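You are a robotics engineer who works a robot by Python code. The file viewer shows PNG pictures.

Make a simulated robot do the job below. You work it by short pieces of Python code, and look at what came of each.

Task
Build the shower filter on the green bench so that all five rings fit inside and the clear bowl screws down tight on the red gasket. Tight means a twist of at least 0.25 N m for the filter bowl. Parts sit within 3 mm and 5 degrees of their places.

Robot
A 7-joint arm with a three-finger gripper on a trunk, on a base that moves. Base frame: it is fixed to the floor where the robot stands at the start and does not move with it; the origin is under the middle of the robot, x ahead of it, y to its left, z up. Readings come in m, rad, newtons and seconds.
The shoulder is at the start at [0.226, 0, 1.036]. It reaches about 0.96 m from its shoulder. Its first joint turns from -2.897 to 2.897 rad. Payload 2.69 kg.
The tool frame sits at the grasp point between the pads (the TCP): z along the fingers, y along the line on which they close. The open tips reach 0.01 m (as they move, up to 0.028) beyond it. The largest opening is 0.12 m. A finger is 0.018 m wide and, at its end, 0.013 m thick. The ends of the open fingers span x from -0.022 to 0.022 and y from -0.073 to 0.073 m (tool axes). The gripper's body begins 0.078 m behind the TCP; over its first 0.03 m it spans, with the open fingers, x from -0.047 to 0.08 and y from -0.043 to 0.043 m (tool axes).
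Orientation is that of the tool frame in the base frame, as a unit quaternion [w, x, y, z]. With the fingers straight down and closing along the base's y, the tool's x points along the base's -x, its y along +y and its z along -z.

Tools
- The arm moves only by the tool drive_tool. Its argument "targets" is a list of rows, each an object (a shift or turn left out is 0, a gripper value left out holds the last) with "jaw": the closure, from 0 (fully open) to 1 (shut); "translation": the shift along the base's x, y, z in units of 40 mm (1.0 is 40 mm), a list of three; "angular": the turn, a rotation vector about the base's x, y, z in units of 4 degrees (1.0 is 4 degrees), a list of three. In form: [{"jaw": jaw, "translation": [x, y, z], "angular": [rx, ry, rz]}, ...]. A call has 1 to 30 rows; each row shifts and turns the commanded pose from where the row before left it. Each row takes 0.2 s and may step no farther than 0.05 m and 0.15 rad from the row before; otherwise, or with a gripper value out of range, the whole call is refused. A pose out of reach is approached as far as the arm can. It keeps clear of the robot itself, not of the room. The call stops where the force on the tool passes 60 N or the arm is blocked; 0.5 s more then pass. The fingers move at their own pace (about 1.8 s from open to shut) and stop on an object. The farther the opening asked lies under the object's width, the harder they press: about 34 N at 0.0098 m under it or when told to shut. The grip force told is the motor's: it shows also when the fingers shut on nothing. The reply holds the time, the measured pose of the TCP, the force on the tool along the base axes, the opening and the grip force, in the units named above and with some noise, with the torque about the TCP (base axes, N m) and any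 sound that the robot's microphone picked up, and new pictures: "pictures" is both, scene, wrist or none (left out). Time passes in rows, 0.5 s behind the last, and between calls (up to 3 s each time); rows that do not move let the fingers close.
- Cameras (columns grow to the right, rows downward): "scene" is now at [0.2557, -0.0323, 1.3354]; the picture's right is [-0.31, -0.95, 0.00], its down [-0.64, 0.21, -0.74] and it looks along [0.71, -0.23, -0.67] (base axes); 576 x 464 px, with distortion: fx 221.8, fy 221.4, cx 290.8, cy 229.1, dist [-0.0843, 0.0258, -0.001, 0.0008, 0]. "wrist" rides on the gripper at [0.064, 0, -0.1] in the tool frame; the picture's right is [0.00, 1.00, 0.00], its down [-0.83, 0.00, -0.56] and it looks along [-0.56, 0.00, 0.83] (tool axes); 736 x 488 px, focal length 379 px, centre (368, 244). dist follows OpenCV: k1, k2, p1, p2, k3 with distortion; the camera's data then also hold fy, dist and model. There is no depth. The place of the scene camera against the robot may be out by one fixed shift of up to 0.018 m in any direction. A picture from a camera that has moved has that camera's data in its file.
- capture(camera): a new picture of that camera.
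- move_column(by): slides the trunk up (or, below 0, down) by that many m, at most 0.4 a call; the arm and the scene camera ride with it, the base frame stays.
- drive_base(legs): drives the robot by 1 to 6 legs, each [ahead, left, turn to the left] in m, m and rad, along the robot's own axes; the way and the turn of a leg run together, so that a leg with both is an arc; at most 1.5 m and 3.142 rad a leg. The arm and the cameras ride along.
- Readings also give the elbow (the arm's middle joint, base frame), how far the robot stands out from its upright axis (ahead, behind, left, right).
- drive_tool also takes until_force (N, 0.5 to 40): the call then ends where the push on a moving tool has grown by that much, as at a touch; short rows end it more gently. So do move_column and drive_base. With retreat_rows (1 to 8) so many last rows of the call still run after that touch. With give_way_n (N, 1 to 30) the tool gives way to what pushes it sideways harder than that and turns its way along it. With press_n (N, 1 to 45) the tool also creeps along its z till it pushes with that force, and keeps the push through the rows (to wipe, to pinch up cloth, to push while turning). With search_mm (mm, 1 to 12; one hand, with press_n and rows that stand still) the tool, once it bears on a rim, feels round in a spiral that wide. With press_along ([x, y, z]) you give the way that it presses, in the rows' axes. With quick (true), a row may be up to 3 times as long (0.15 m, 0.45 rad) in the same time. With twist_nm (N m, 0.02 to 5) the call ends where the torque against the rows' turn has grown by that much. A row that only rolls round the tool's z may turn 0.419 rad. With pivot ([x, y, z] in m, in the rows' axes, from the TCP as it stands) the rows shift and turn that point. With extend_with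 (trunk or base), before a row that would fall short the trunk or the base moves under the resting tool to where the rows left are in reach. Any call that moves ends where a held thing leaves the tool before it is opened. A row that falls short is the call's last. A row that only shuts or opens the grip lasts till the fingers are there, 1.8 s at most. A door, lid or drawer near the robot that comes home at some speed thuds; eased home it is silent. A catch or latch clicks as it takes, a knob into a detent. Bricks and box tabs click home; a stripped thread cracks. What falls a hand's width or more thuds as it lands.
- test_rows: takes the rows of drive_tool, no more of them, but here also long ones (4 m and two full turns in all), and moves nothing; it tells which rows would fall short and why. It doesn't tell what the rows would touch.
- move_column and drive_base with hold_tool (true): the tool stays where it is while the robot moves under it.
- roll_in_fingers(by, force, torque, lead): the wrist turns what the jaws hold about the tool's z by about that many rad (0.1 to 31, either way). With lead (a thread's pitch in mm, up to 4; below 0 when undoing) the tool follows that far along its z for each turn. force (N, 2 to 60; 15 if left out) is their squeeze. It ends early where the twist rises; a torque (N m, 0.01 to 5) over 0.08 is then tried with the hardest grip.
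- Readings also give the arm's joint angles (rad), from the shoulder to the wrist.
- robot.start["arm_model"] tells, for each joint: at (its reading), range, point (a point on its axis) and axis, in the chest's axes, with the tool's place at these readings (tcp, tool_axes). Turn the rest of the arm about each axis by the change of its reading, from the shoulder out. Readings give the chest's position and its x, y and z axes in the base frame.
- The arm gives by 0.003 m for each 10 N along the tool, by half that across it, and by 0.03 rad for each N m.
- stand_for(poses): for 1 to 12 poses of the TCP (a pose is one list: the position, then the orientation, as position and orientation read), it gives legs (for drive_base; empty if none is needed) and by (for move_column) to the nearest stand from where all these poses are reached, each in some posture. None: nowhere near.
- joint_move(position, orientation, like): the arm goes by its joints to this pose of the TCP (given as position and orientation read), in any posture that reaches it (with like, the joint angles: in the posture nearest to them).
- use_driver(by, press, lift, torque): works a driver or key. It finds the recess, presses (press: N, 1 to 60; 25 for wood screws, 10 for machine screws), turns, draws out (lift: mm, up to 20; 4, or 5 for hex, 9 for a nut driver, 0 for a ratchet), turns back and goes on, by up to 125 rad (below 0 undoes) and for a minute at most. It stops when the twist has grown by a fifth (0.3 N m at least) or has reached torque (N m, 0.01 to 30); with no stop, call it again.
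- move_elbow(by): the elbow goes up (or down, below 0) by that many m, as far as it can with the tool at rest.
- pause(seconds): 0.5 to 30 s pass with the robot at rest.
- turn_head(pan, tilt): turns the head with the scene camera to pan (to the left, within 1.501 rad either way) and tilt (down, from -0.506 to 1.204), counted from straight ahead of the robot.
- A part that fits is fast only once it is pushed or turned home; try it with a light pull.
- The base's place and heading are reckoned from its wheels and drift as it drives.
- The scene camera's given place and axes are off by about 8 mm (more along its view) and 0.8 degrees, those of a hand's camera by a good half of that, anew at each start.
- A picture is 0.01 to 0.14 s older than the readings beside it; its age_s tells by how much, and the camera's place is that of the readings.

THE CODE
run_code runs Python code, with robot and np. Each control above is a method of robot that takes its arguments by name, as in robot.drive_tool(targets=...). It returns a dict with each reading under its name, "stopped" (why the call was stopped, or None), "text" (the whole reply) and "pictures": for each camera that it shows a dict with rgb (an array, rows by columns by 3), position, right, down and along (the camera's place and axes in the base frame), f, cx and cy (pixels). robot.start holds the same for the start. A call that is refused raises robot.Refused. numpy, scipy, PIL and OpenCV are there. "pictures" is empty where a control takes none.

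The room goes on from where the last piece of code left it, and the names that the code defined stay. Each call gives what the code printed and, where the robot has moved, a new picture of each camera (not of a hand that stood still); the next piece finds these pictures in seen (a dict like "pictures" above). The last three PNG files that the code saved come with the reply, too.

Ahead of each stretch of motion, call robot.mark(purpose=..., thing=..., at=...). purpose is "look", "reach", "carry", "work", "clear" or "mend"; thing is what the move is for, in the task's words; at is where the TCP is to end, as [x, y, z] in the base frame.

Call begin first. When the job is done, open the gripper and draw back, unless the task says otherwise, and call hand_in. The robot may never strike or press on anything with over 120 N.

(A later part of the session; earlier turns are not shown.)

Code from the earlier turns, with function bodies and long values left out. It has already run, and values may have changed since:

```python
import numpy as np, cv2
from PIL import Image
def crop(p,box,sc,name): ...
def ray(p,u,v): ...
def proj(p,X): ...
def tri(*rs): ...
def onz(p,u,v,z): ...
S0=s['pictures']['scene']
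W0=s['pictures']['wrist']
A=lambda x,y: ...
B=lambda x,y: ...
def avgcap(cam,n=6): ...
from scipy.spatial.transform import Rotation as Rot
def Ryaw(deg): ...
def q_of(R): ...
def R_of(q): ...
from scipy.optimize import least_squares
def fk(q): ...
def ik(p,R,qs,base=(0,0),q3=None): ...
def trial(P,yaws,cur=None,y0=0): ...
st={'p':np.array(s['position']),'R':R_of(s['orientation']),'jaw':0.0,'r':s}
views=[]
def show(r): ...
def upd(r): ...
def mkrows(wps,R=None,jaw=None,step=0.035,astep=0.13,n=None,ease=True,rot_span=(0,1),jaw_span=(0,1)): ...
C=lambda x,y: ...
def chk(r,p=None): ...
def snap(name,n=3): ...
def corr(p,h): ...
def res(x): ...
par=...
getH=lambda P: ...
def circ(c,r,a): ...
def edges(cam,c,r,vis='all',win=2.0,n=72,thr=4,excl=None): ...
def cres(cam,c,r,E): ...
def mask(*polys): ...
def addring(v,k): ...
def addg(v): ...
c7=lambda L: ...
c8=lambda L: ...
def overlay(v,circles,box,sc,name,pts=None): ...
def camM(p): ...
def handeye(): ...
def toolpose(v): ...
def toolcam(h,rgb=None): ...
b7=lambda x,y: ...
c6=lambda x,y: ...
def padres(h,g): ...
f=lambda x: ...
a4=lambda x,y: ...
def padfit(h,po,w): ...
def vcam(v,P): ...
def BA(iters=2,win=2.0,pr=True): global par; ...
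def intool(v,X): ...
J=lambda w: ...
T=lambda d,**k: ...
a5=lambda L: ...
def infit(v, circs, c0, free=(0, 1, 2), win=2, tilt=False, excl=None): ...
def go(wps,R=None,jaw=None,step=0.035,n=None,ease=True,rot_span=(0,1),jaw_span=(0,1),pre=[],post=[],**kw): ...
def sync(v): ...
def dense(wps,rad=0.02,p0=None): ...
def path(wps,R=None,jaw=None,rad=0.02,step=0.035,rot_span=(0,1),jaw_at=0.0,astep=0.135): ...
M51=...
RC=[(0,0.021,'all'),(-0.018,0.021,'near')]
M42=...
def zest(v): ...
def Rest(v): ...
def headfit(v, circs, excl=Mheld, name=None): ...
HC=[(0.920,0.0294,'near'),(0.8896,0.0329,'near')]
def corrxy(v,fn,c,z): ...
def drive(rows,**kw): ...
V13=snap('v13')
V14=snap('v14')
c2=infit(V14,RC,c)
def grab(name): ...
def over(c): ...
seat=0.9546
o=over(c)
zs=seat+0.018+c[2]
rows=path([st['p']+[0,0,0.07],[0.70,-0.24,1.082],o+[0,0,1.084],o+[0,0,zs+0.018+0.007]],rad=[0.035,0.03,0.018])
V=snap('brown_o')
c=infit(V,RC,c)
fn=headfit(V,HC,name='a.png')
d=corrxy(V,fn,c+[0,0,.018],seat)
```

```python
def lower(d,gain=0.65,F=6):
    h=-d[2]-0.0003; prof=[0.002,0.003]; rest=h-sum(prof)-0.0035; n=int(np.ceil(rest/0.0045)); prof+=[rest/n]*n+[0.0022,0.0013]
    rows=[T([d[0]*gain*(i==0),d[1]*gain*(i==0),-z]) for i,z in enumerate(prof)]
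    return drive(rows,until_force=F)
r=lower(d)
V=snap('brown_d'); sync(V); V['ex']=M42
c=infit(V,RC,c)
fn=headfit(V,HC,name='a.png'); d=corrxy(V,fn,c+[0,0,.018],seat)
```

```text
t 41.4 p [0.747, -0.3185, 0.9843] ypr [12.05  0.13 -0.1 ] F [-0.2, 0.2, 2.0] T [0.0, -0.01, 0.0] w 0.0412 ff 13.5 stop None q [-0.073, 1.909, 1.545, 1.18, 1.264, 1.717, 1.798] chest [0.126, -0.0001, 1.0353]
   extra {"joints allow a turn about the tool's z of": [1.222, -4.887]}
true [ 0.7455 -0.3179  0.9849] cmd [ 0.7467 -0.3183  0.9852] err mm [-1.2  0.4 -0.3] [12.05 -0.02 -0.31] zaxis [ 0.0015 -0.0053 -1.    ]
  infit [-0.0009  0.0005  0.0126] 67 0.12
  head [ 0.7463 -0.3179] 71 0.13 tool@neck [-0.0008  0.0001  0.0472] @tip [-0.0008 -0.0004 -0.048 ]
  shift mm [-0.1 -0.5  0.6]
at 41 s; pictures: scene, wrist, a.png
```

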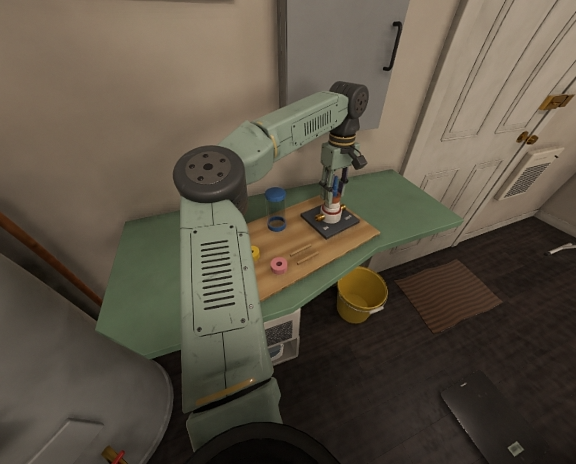

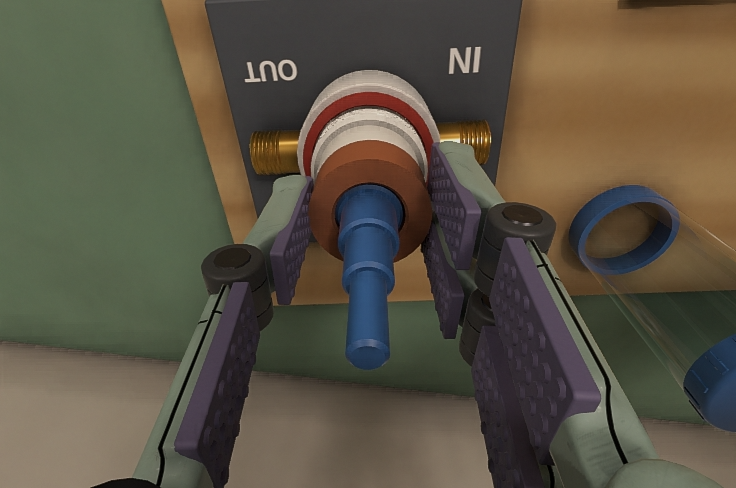

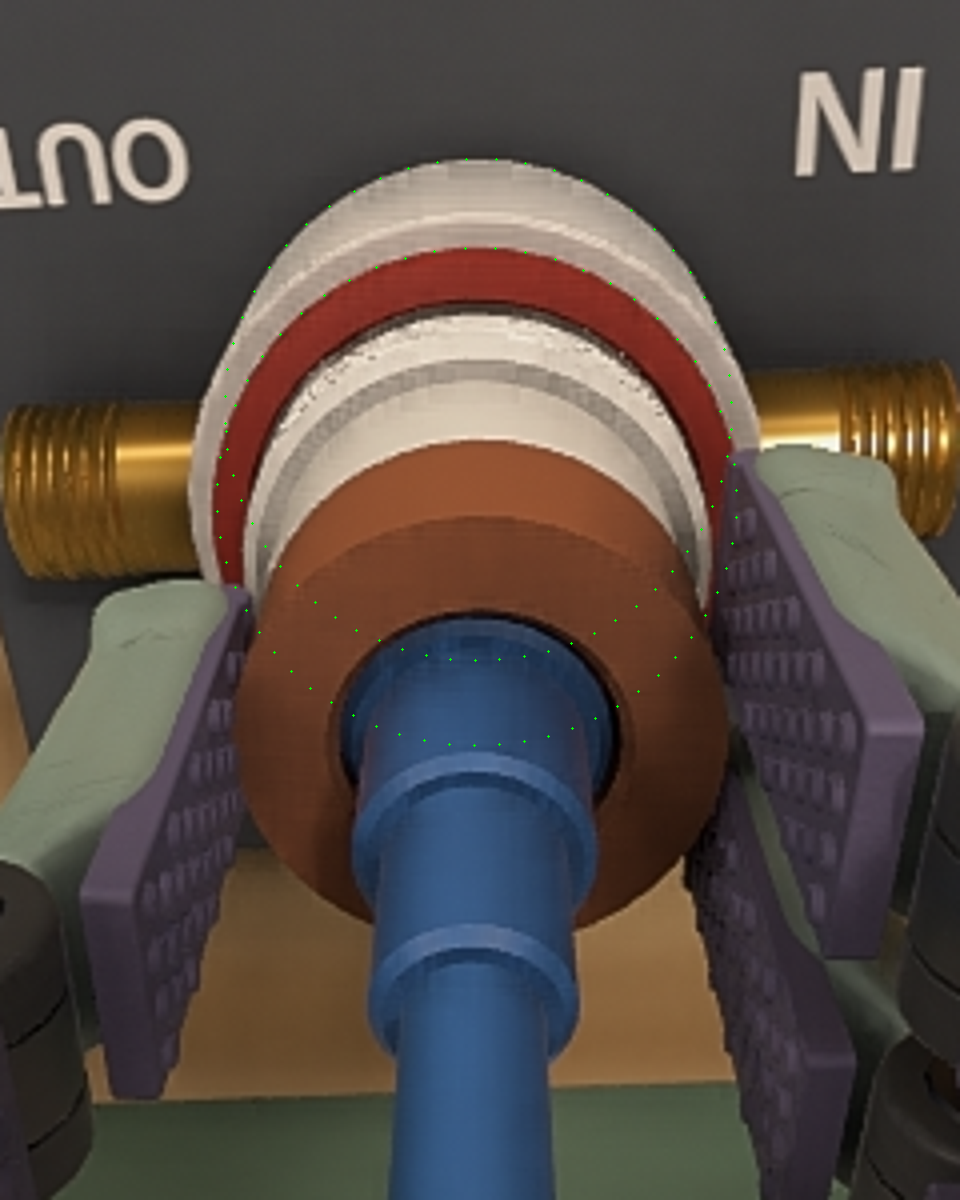

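```python
def release(name,c):
    robot.mark(purpose='clear',thing=name+' ring',at=[0.747,-0.3185,1.07])
    r=drive([{'jaw':J(0.053)}])
    v=snap(name+'_r'); v['ex']=M51; c2=infit(v,RC,c); z=zest(v)-c2[2]; print('ring top z',z); return z
z=release('brown',c); assert abs(z-0.9726)<0.002
robot.mark(purpose='reach',thing='black ring',at=[0.7337,0.0051,0.905])
rows=path([[0.747,-0.3185,1.082],[0.734,0.0042,1.04],[0.7342,0.0045,0.905]],Ryaw(12),rad=[0.025,0.06])
r=drive(rows)
c=grab('black')
seat=0.9724; o=over(c)+[0,0.0004,0]; zs=seat+0.018+c[2]
robot.mark(purpose='carry',thing='black ring',at=[o[0],o[1],zs])
rows=path([st['p']+[0,0,0.145],o+[0,0,1.088],o+[0,0,zs+0.018+0.007]],rad=[0.06,0.018])
r=drive(rows)
V=snap('black_o'); sync(V); V['ex']=M42
c=infit(V,RC,c)
fn=headfit(V,HC,name='a.png'); d=corrxy(V,fn,c+[0,0,.018],seat)
```

```text
t 42.2 p [0.7465, -0.3175, 0.9841] ypr [12.05  0.13 -0.1 ] F [0.1, -0.1, 0.1] T [0.04, 0.03, -0.03] w 0.0536 ff 0.0 stop None q [-0.075, 1.908, 1.545, 1.183, 1.264, 1.716, 1.796] chest [0.126, -0.0001, 1.0352]
   extra {'mean force': [0.16, 0.21, 0.65], "joints allow a turn about the tool's z of": [1.222, -4.887]}
  infit [-0.0009  0.0004  0.0113] 90 0.12
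ring top z 0.9730622114696341
t 46.9 p [0.7339, 0.006, 0.9038] ypr [12.05  0.13 -0.1 ] F [0.6, 0.8, 0.1] T [0.01, -0.01, -0.04] w 0.0536 ff 0.0 stop None q [-0.901, 1.756, 1.459, 1.74, 1.367, 1.646, 2.073] chest [0.1255, -0.0006, 1.0345]
   extra {"joints allow a turn about the tool's z of": [0.873, -5.236]}
true [0.7332 0.0068 0.9041] cmd [0.7342 0.0045 0.905 ] err mm [-1.   2.3 -0.9] [12.  -0.  -0.3] zaxis [ 0.0011 -0.0051 -1.    ]
  infit [-0.0019  0.0003  0.0121] 83 0.12
  off mm [ 1.8  0.2 -0.6]
t 47.4 p [0.7344, 0.0057, 0.9027] ypr [12.05  0.13 -0.1 ] F [-0.1, -0.4, -0.3] T [-0.01, -0.01, -0.01] w 0.0406 ff 10.9 stop None q [-0.897, 1.756, 1.461, 1.735, 1.368, 1.646, 2.077] chest [0.1255, -0.0006, 1.0345]
   extra {"joints allow a turn about the tool's z of": [0.873, -5.236]}
  infit [-0.0004  0.0007  0.0117] 62 0.06
t 51.8 p [0.746, -0.3191, 1.0247] ypr [12.05  0.01 -0.11] F [0.3, 0.1, -0.2] T [0.01, -0.01, 0.04] w 0.0406 ff 12.4 stop None q [-0.04, 1.958, 1.524, 1.1, 1.241, 1.784, 1.827] chest [0.1255, -0.0006, 1.035]
   extra {"joints allow a turn about the tool's z of": [1.222, -4.887]}
true [ 0.7465 -0.3195  1.0251] cmd [ 0.7474 -0.3187  1.0271] err mm [-0.9 -0.9 -2. ] [11.99 -0.04 -0.12] zaxis [ 0.0011 -0.002  -1.    ]
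  infit [-0.0005  0.0007  0.0118] 71 0.11
  head [ 0.7473 -0.3183] 70 0.12 tool@neck [-0.0009  0.0012  0.0872] @tip [-0.001  0.001 -0.008]
  shift mm [  0.3   0.5 -22.5]
at 52 s; pictures: scene, wrist, g.png, a.png
```

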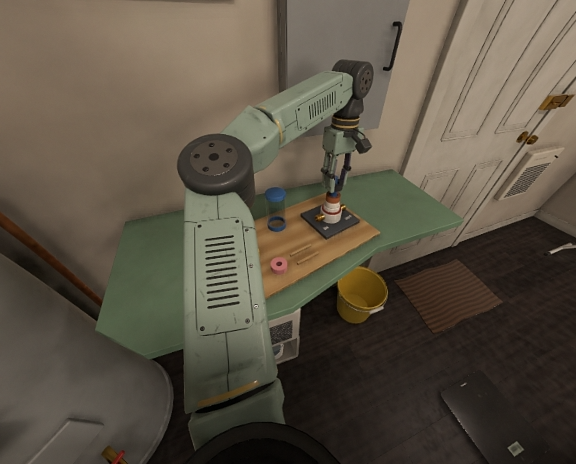

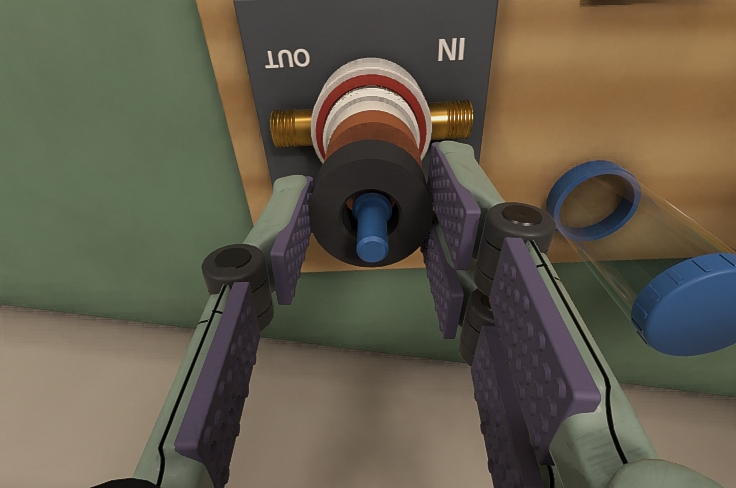

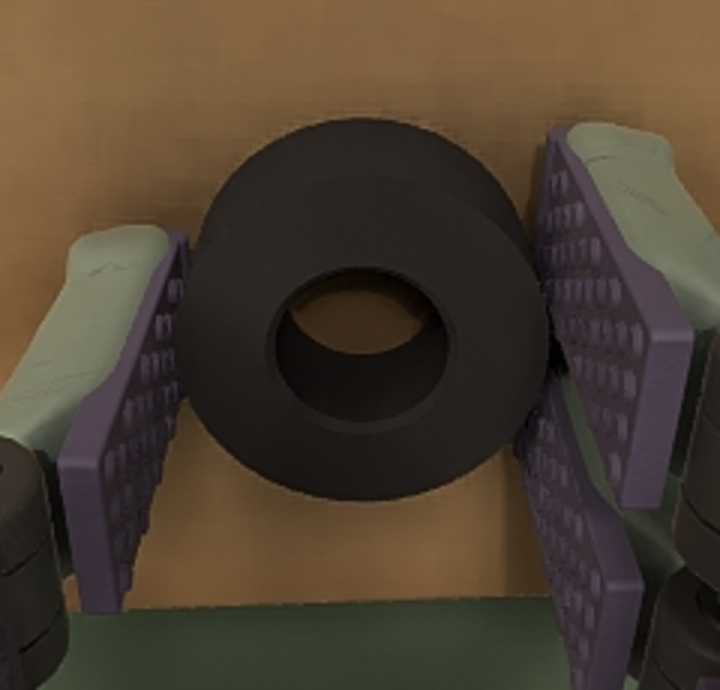

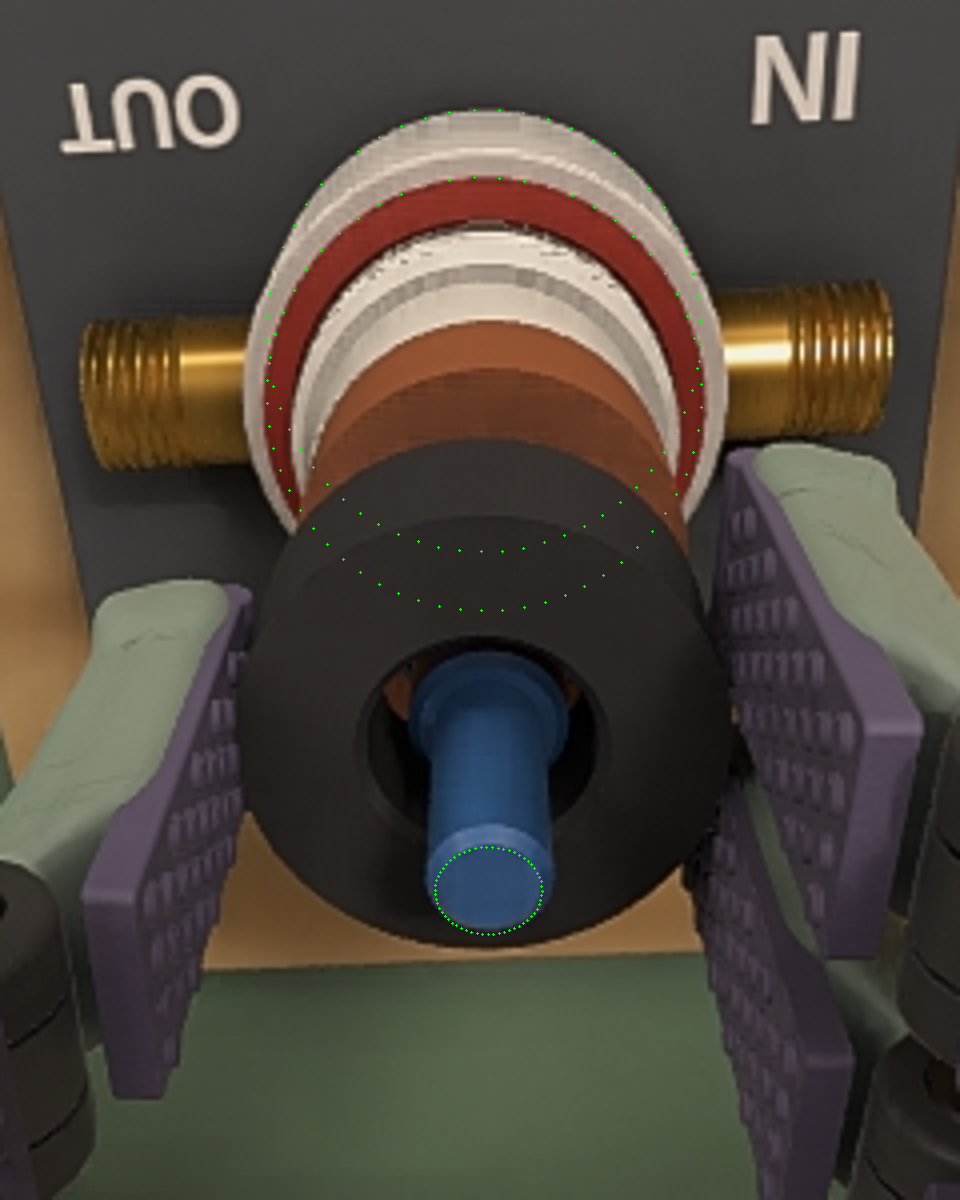

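```python
r=lower(d+[0,0,0.0004])
V=snap('black_d'); sync(V); V['ex']=M42
c=infit(V,RC,c)
fn=headfit(V,HC,name='b.png'); d=corrxy(V,fn,c+[0,0,.018],seat)
assert abs(d[2])<0.002
z=release('black',c); assert abs(z-0.9908)<0.002
robot.mark(purpose='reach',thing='pink ring',at=[0.6112,-0.1123,0.905])
rows=path([[0.747,-0.3185,1.085],[0.612,-0.113,0.97],[0.612,-0.113,0.905]],Ryaw(12),rad=[0.025,0.035])
r=drive(rows)
c=grab('pink')
seat=0.9908; o=over(c)+[0,0.0008,0]; zs=seat+0.018+c[2]
robot.mark(purpose='carry',thing='pink ring',at=[o[0],o[1],zs])
rows=path([st['p']+[0,0,0.07],[0.70,-0.245,1.08],o+[0,0,1.08],o+[0,0,1.069]],rad=[0.035,0.03,0.011])
r=drive(rows)
V=snap('pink_o'); sync(V); V['ex']=M42
c=infit(V,RC,c)
fn=headfit(V,HC,name='a.png'); d=corrxy(V,fn,c+[0,0,.018],seat)
```

```text
t 53.3 p [0.747, -0.318, 1.0162] ypr [12.05  0.01 -0.11] F [0.0, 0.0, -0.7] T [0.02, 0.0, -0.01] w 0.0406 ff 12.6 stop stopped in row 5: the force on the tool changed by as much as was asked; the commanded pose now lies on the row's line, as far along as the tool got q [-0.049, 1.948, 1.525, 1.121, 1.244, 1.772, 1.82] chest [0.1255, -0.0006, 1.035]
   extra {"joints allow a turn about the tool's z of": [1.222, -4.887], 'stopped in row 5': "the force on the tool changed by as much as was asked; the commanded pose now lies on the row's line, as far along as the tool got"}
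true [ 0.7466 -0.3182  1.018 ] cmd [ 0.7476 -0.3183  1.0162] err mm [-1.   0.1  1.8] [11.99 -0.12 -0.09] zaxis [ 0.0023 -0.0011 -1.    ]
  infit [-0.0006  0.0007  0.0117] 44 0.25
  head [ 0.748  -0.3183] 72 0.12 tool@neck [-0.0012 -0.0002  0.0795] @tip [-0.0014 -0.0003 -0.0157]
  shift mm [  0.9  -0.8 -14.8]
Traceback (most recent call last):
  File "code32", line 6, in <module>
    assert abs(d[2])<0.002
           ^^^^^^^^^^^^^^^
AssertionError
at 53 s; pictures: scene, wrist, b.png
```

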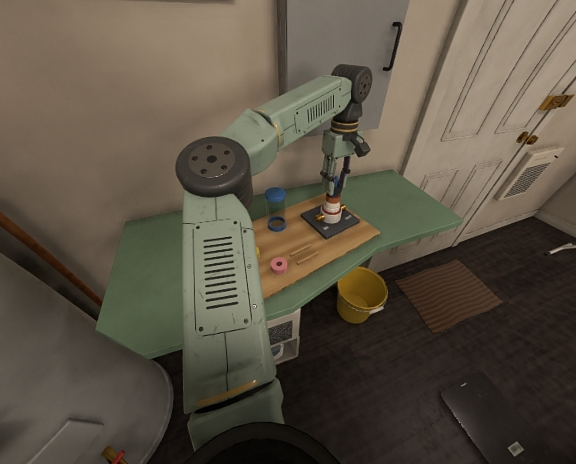

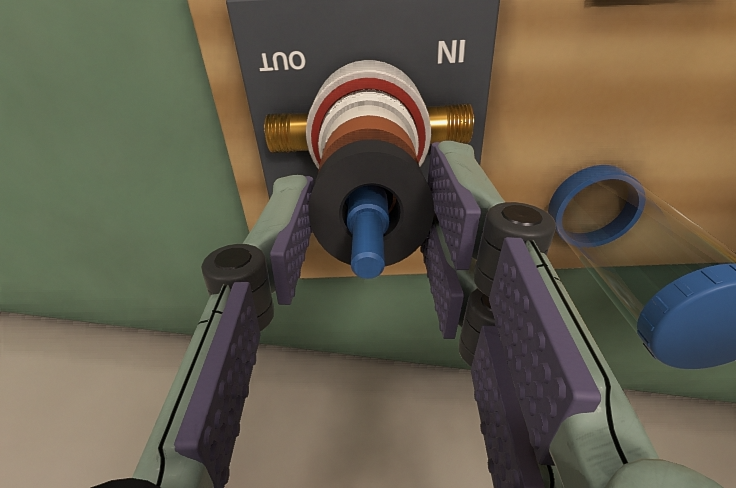

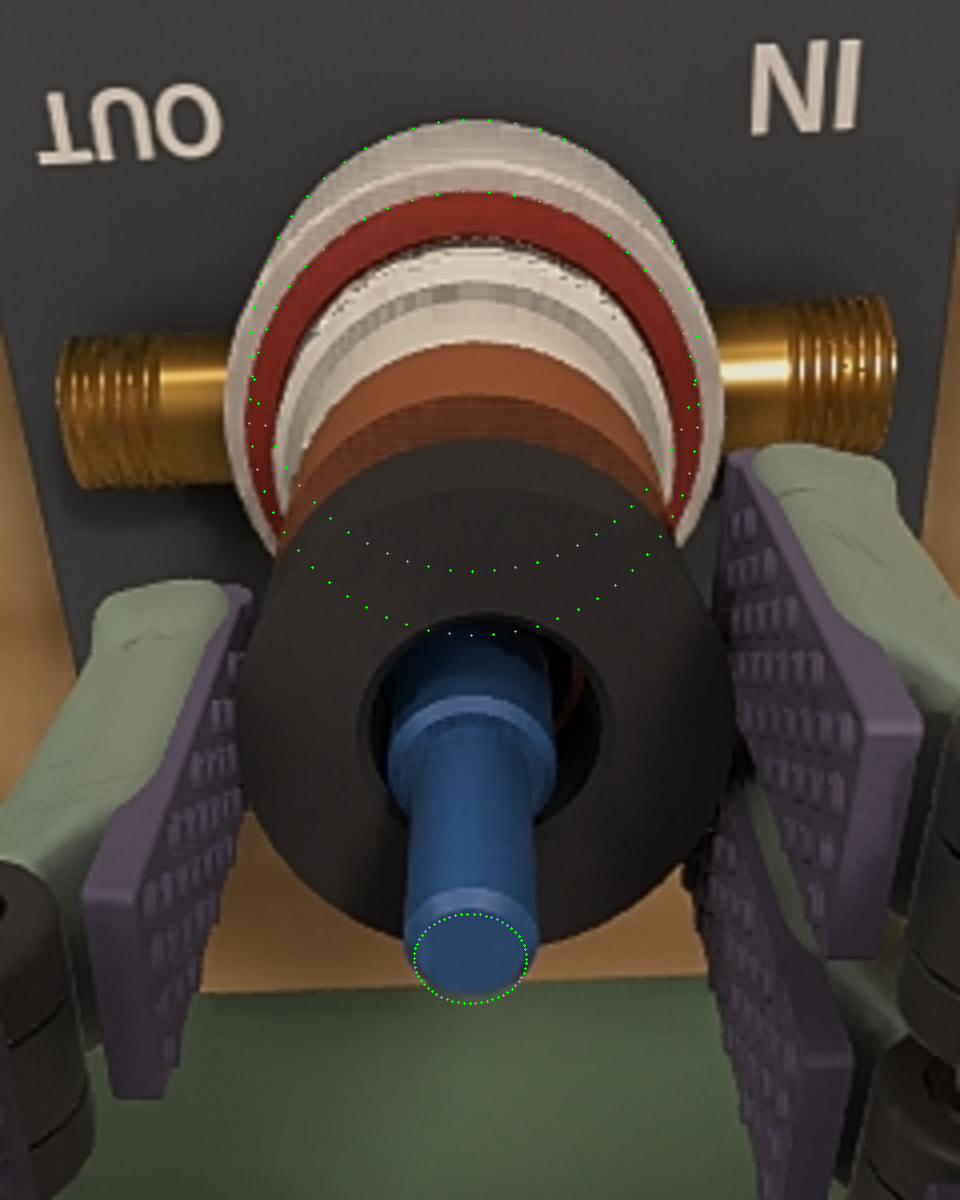

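```python
def gam(v,box,sc,name,g=0.5):
    crop((255*(v['rgb']/255.)**g).astype(np.uint8),box,sc,name)
V=snap('black_t',8);V['ex']=M42
gam(V,(295,125,445,285),8,'a.png')
def tiltfit(v,circs,c0,t0=(0,0),name=None,excl=None,thr=2.5,wins=(5,3,2,2),fixtx=True):
    t=toolcam(getH(par),v['rgb']); F=np.diag([-1.,1,-1])
    def mk(x):
        M=F@Rot.from_rotvec([x[3],x[4],0]).as_matrix().T; cam=dict(t)
        cam['position']=M@(t['position']-x[:3])
        for k in('right','down','along'): cam[k]=M@t[k]
        return cam
    x=np.r_[c0,t0]
    for w in wins:
        Es=[edges(mk(x),[0,0,dz],r_,vis,w,excl=v['ex'] if excl is None else excl,thr=thr,n=120) for dz,r_,vis in circs]
        so=least_squares(lambda x:np.concatenate([cres(mk(x),[0,0,dz],r_,E) for (dz,r_,vis),E in zip(circs,Es) if len(E)]+[[x[3]*(300 if fixtx else 0)]]),x,x_scale=[.001]*3+[.02]*2,loss='soft_l1',f_scale=.3);x=so.x
    print('  tiltfit top',x[:3],'tilt deg',np.degrees(x[3:]).round(2),'bottom',x[:3]+Rot.from_rotvec([x[3],x[4],0]).apply([0,0,.018]),len(so.fun),np.median(abs(so.fun)).round(2))
    if name:
        box=(295,125,445,285);sc=8
        im=np.array(Image.fromarray((255*(v['rgb']/255.)**.5).astype(np.uint8)).crop(box).resize((150*sc,160*sc),Image.BICUBIC))
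        for dz,r_,_ in circs:
            for p in proj(mk(x),circ([0,0,dz],r_,np.linspace(0,6.283,60))): cv2.circle(im,tuple(int(round(t)) for t in (p+.5-box[:2])*sc-.5),2,(0,255,0),-1)
        Image.fromarray(im).save(name)
    return x
Mpost=M42|mask([(350,200),(388,200),(388,285),(350,285)])
xo=tiltfit([v for v in views if v['name']=='black_o'][0],RC,[-.0005,.0007,.0118],excl=Mpost)
x=tiltfit(V,RC,[0.0007,.0007,.0118],(0,-0.12),name='b.png',excl=Mpost)
```

```text
tiltfit top [-0.0005  0.0007  0.0117] tilt deg [-0.01  0.12] bottom [-0.0005  0.0007  0.0297] 105 0.12
  tiltfit top [0.001  0.0008 0.0116] tilt deg [ 0.44 -6.56] bottom [-0.001   0.0006  0.0294] 93 0.11
at 53 s; pictures: a.png, b.png
```

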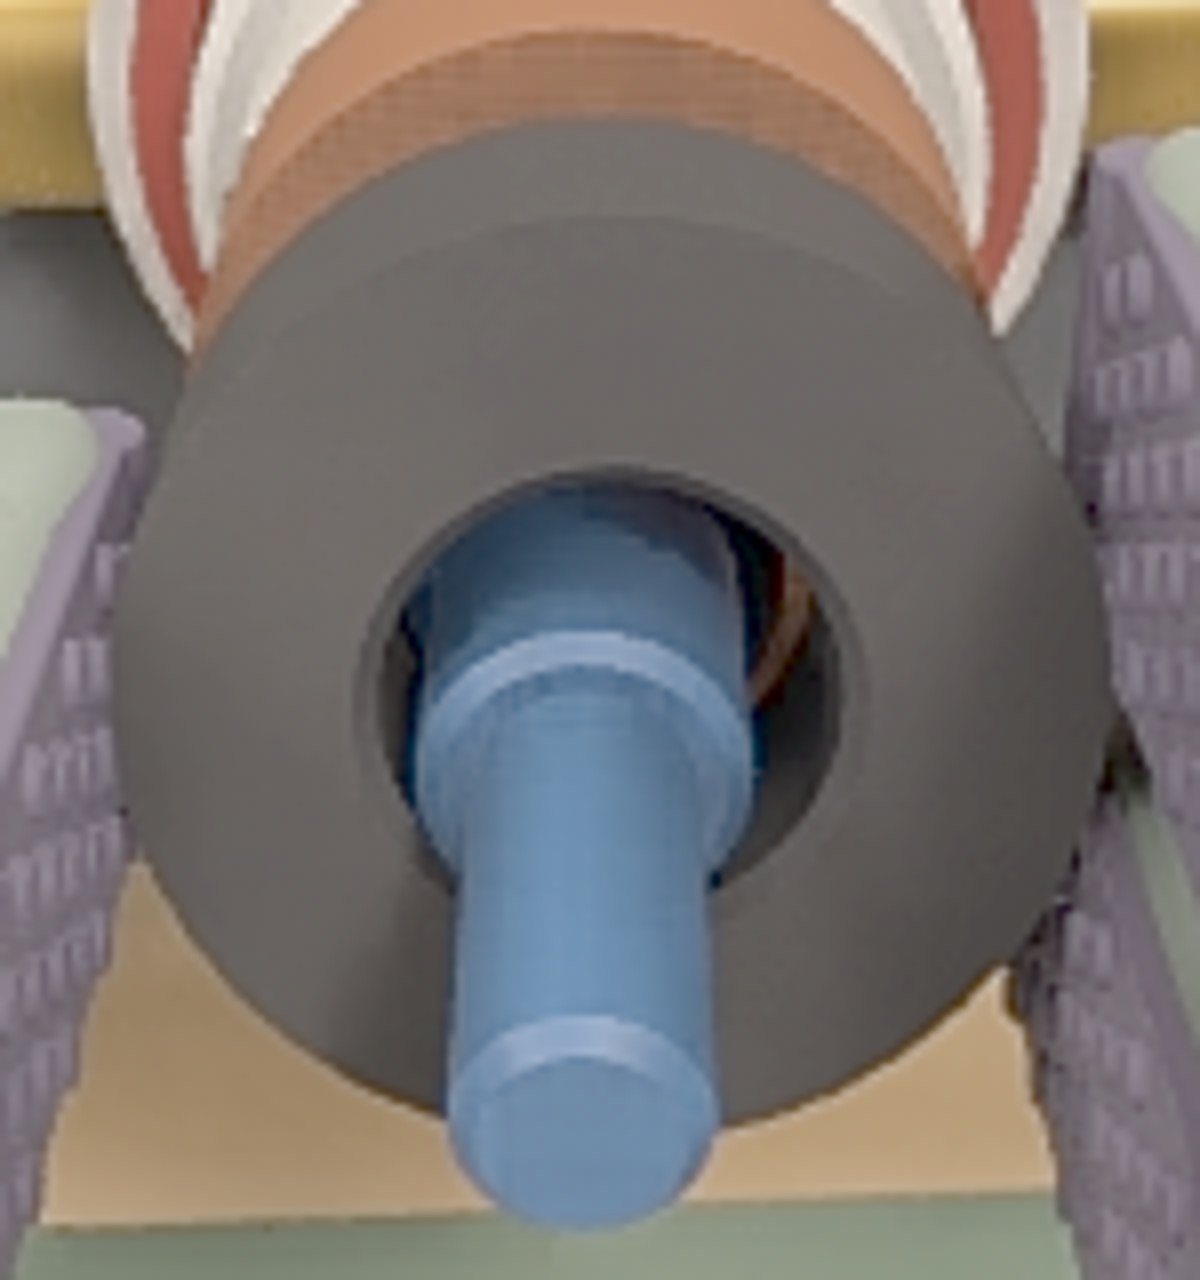

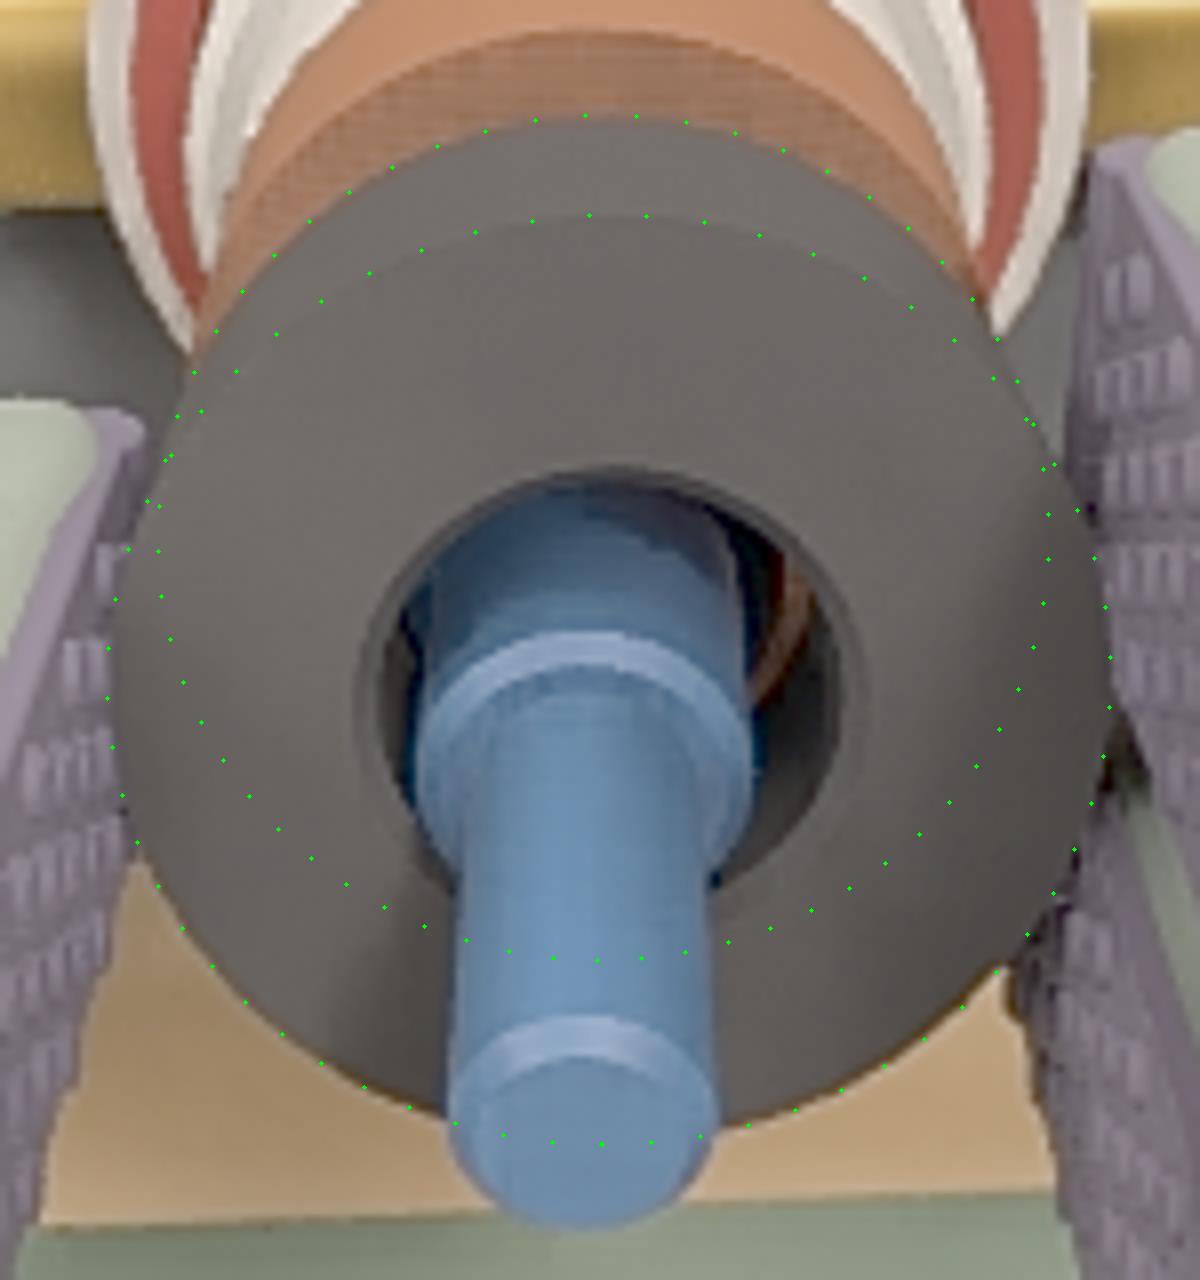

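```python
Rn=Ryaw(12)*Rot.from_rotvec([0,np.radians(6.56),0])
b=np.array([-0.001,0.0006,0.0294])
pn=st['p']+Ryaw(12).apply([-0.0013,-0.0002,0.0294])+[0,0,0.002]-Rn.apply(b)
robot.mark(purpose='mend',thing='black ring',at=[pn[0],pn[1],1.002])
r=drive(path([pn],Rn,astep=0.045))
V=snap('black_m',6); sync(V); V['ex']=M42
x=tiltfit(V,RC,x[:3],x[3:],excl=Mpost,name='b.png')
def botof(x): return x[:3]+Rot.from_rotvec([x[3],x[4],0]).apply([0,0,.018])
fn=headfit(V,HC,name='a.png'); d=corrxy(V,fn,botof(x),0.9728); print('ring axis',Rest(V).apply(botof(x)-x[:3])/.018)
```

```text
t 54.5 p [0.7503, -0.3175, 1.0191] ypr [11.95  6.47 -0.13] F [0.3, -0.5, 0.3] T [-0.01, -0.01, 0.01] w 0.0406 ff 12.9 stop None q [-0.002, 1.92, 1.517, 0.976, 1.194, 1.841, 1.89] chest [0.1256, -0.0006, 1.035]
   extra {"joints allow a turn about the tool's z of": [1.047, -4.887]}
true [ 0.7509 -0.318   1.0198] cmd [ 0.7514 -0.3183  1.0181] err mm [-0.5  0.3  1.6] [12.03  6.51 -0.17] zaxis [-0.1102 -0.0265 -0.9936]
  tiltfit top [0.001  0.0008 0.0116] tilt deg [ 0.59 -6.55] bottom [-0.001   0.0006  0.0295] 96 0.12
  head [ 0.7481 -0.3181] 56 0.12 tool@neck [-0.0066  0.0008  0.0818] @tip [ 0.0042  0.0005 -0.0128]
  shift mm [ -0.4  -0.1 -17.3]
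ring axis [ 0.0038 -0.0124 -0.9999]
at 54 s; pictures: scene, wrist, b.png, a.png
```

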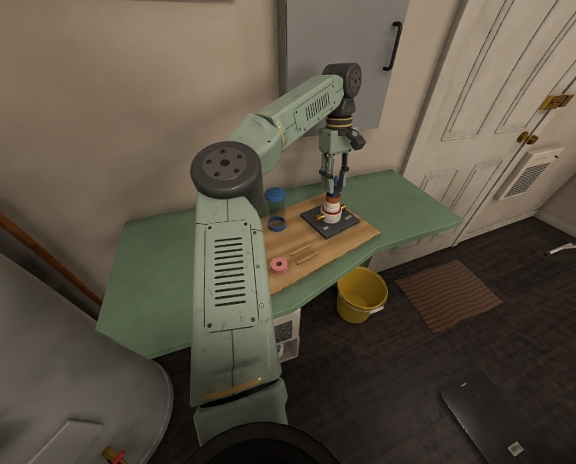

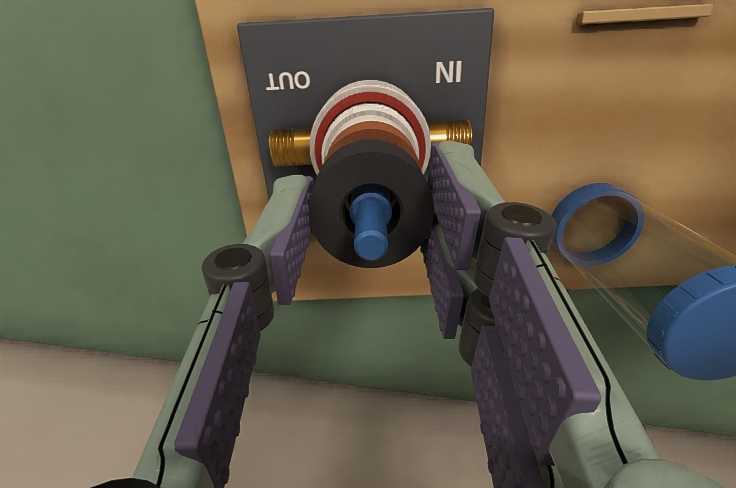

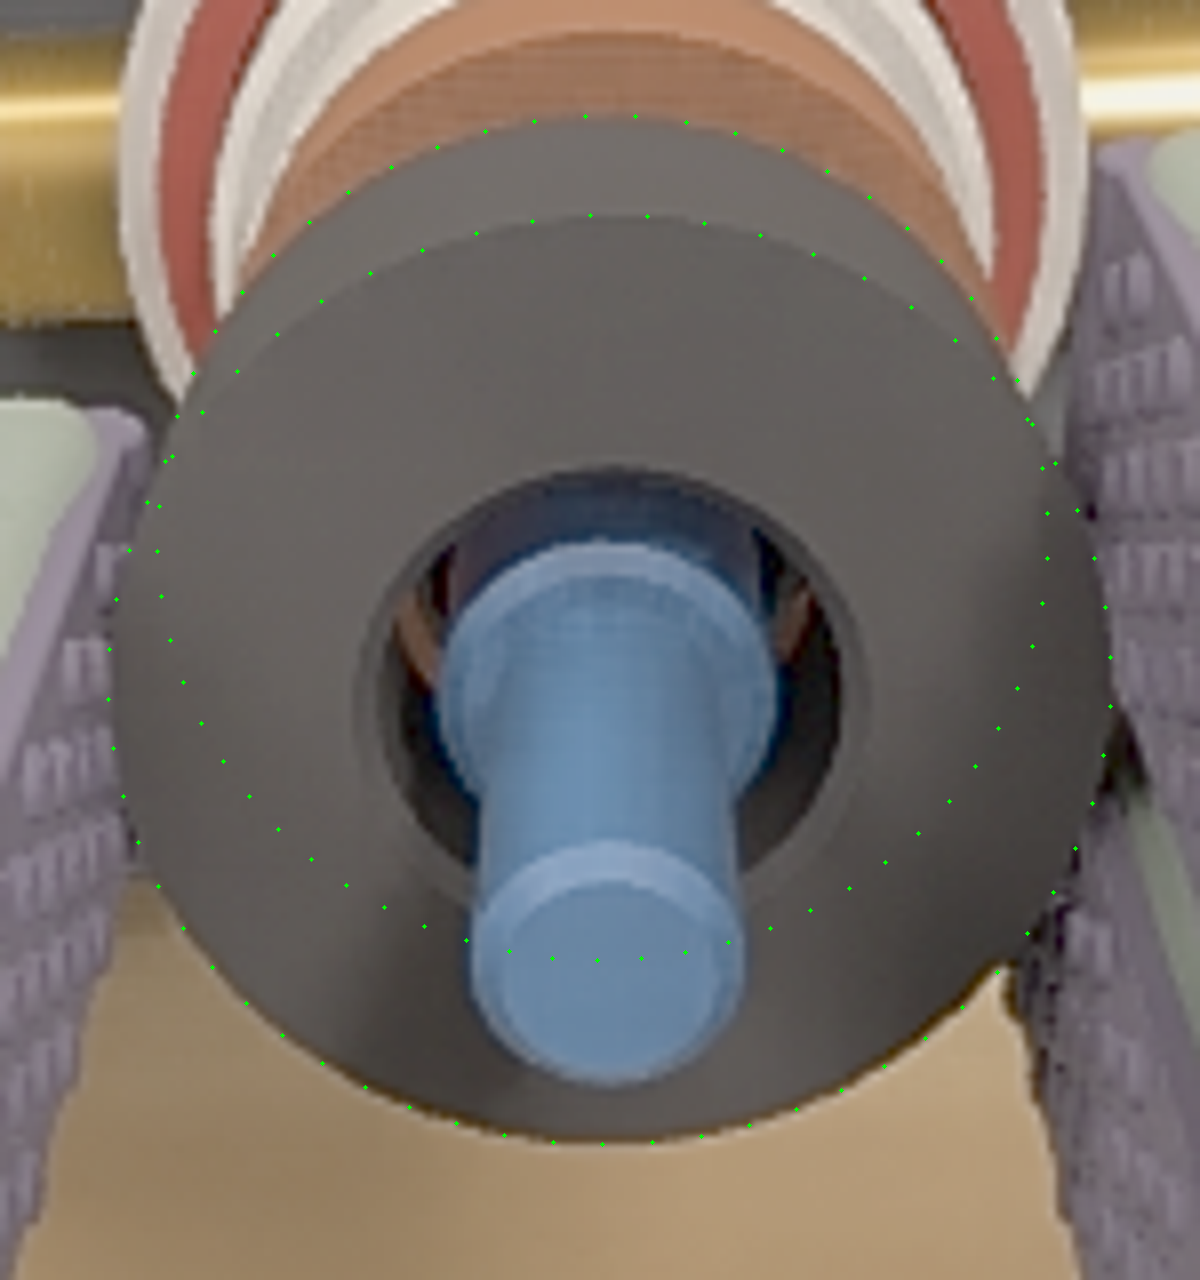

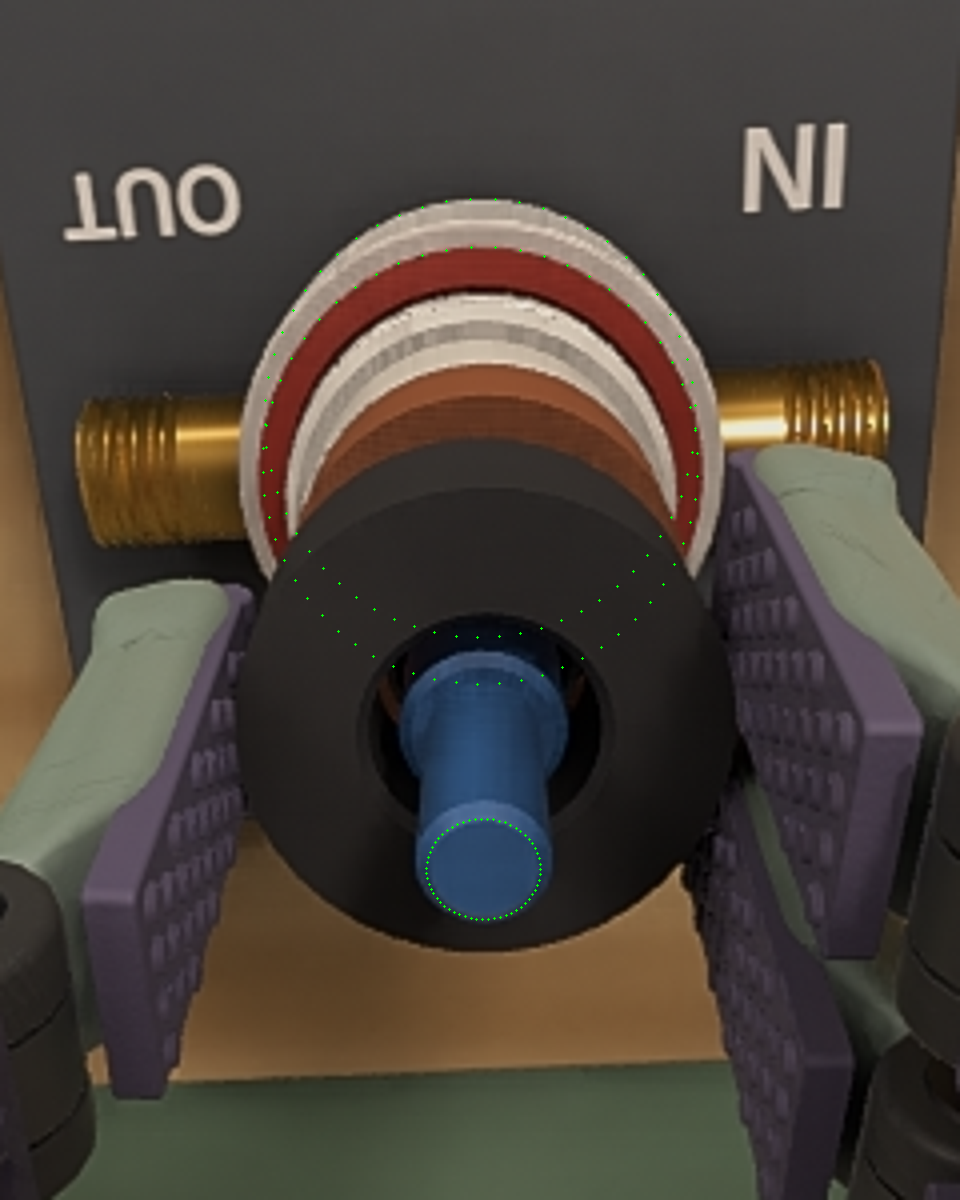

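```python
r=drive([T([-0.0002,-0.0002,-0.0008]),T([0,0,-0.001]),T([0,0,-0.001]),T([0,0,-0.001])],until_force=5)
V=snap('black_m2',6); sync(V); V['ex']=M42
x=tiltfit(V,RC,x[:3],x[3:],excl=Mpost,name='b.png')
fn=headfit(V,HC); d=corrxy(V,fn,botof(x),0.9728); print('ring axis',Rest(V).apply(botof(x)-x[:3])/.018)
```

```text
t 55.6 p [0.7507, -0.3177, 1.0164] ypr [11.95  6.36 -0.14] F [-0.2, 0.0, -0.6] T [-0.01, 0.01, 0.01] w 0.0406 ff 12.6 stop None q [-0.005, 1.916, 1.518, 0.983, 1.197, 1.836, 1.887] chest [0.1255, -0.0006, 1.035]
   extra {"joints allow a turn about the tool's z of": [1.047, -4.887]}
true [ 0.751  -0.3185  1.0155] cmd [ 0.7512 -0.3185  1.0143] err mm [-0.2  0.   1.1] [12.04  6.39 -0.19] zaxis [-0.1081 -0.0264 -0.9938]
  tiltfit top [0.001  0.0008 0.0116] tilt deg [ 0.55 -6.54] bottom [-0.001   0.0006  0.0295] 94 0.12
  head [ 0.7483 -0.3187] 57 0.12 tool@neck [-0.0061  0.0006  0.0785] @tip [ 0.0045  0.0003 -0.0161]
  shift mm [ -0.4  -0.3 -13.9]
ring axis [ 0.0052 -0.0114 -0.9999]
at 56 s; pictures: scene, wrist, b.png
```

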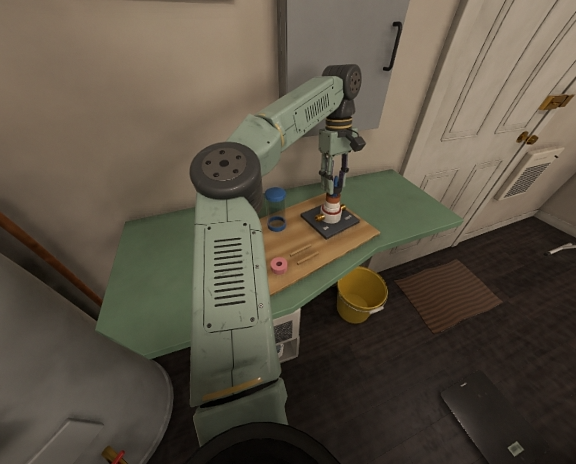

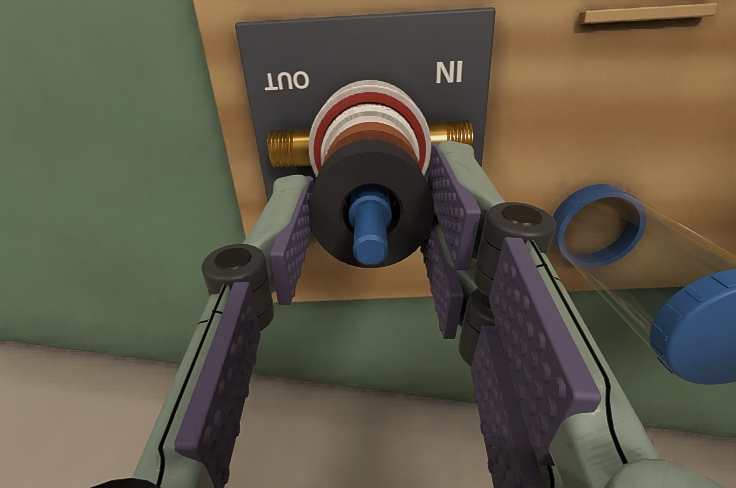

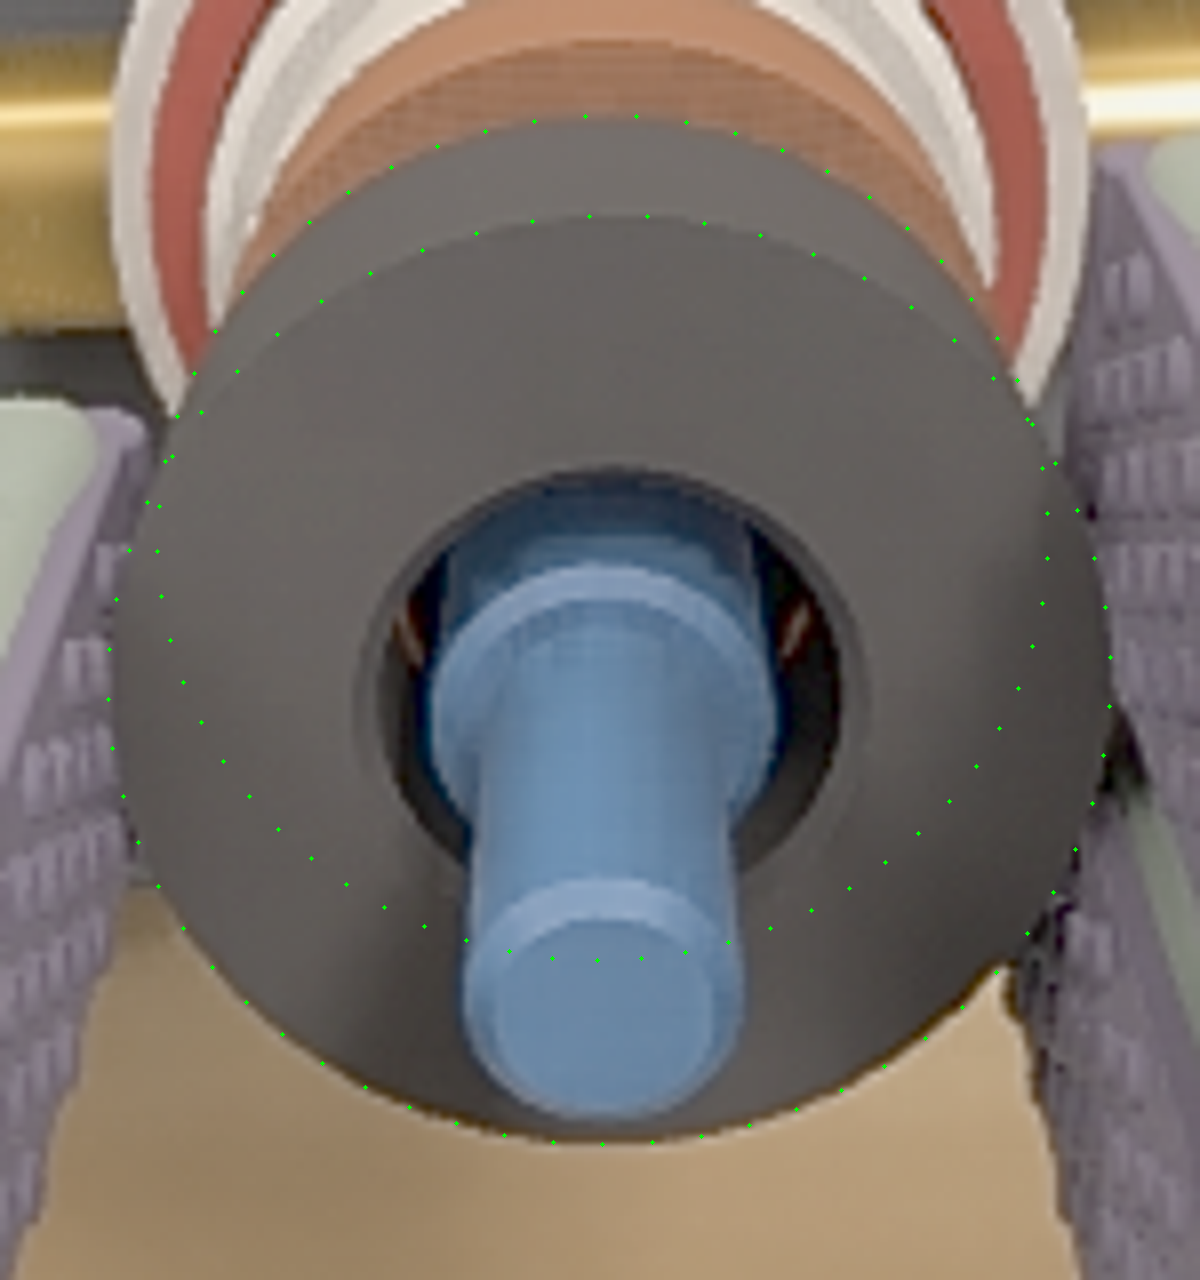

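```python
robot.mark(purpose='carry',thing='black ring',at=[0.751,-0.3187,1.002])
r=drive([T([-0.0001,-0.0002,-0.0015]),T([0,-0.0001,-0.0025]),T([0,0,-0.003]),T([0,0,-0.003]),T([0,0,-0.002]),T([0,0,-0.001])],until_force=6)
V=snap('black_d2',6); sync(V); V['ex']=M42
x=tiltfit(V,RC,x[:3],x[3:],excl=Mpost)
fn=headfit(V,HC,name='a.png'); d=corrxy(V,fn,botof(x),0.9728)
```

```text
t 57.2 p [0.7508, -0.3185, 1.0016] ypr [11.95  6.36 -0.14] F [-0.3, 0.6, 0.4] T [-0.04, 0.0, 0.0] w 0.0406 ff 13.0 stop None q [-0.016, 1.899, 1.524, 1.011, 1.204, 1.815, 1.876] chest [0.1255, -0.0006, 1.035]
   extra {"joints allow a turn about the tool's z of": [1.047, -4.887]}
true [ 0.7495 -0.3189  1.0029] cmd [ 0.7511 -0.3188  1.0013] err mm [-1.6 -0.1  1.5] [12.05  6.5  -0.16] zaxis [-0.1102 -0.0264 -0.9936]
  tiltfit top [0.0017 0.001  0.0102] tilt deg [-0.05 -4.88] bottom [0.0001 0.001  0.0282] 94 0.37
  head [ 0.7465 -0.3186] 56 0.02 tool@neck [-0.0045  0.0011  0.065 ] @tip [ 0.0063  0.0008 -0.0296]
  shift mm [ 0.4  0.1 -1.8]
at 57 s; pictures: scene, wrist, a.png
```

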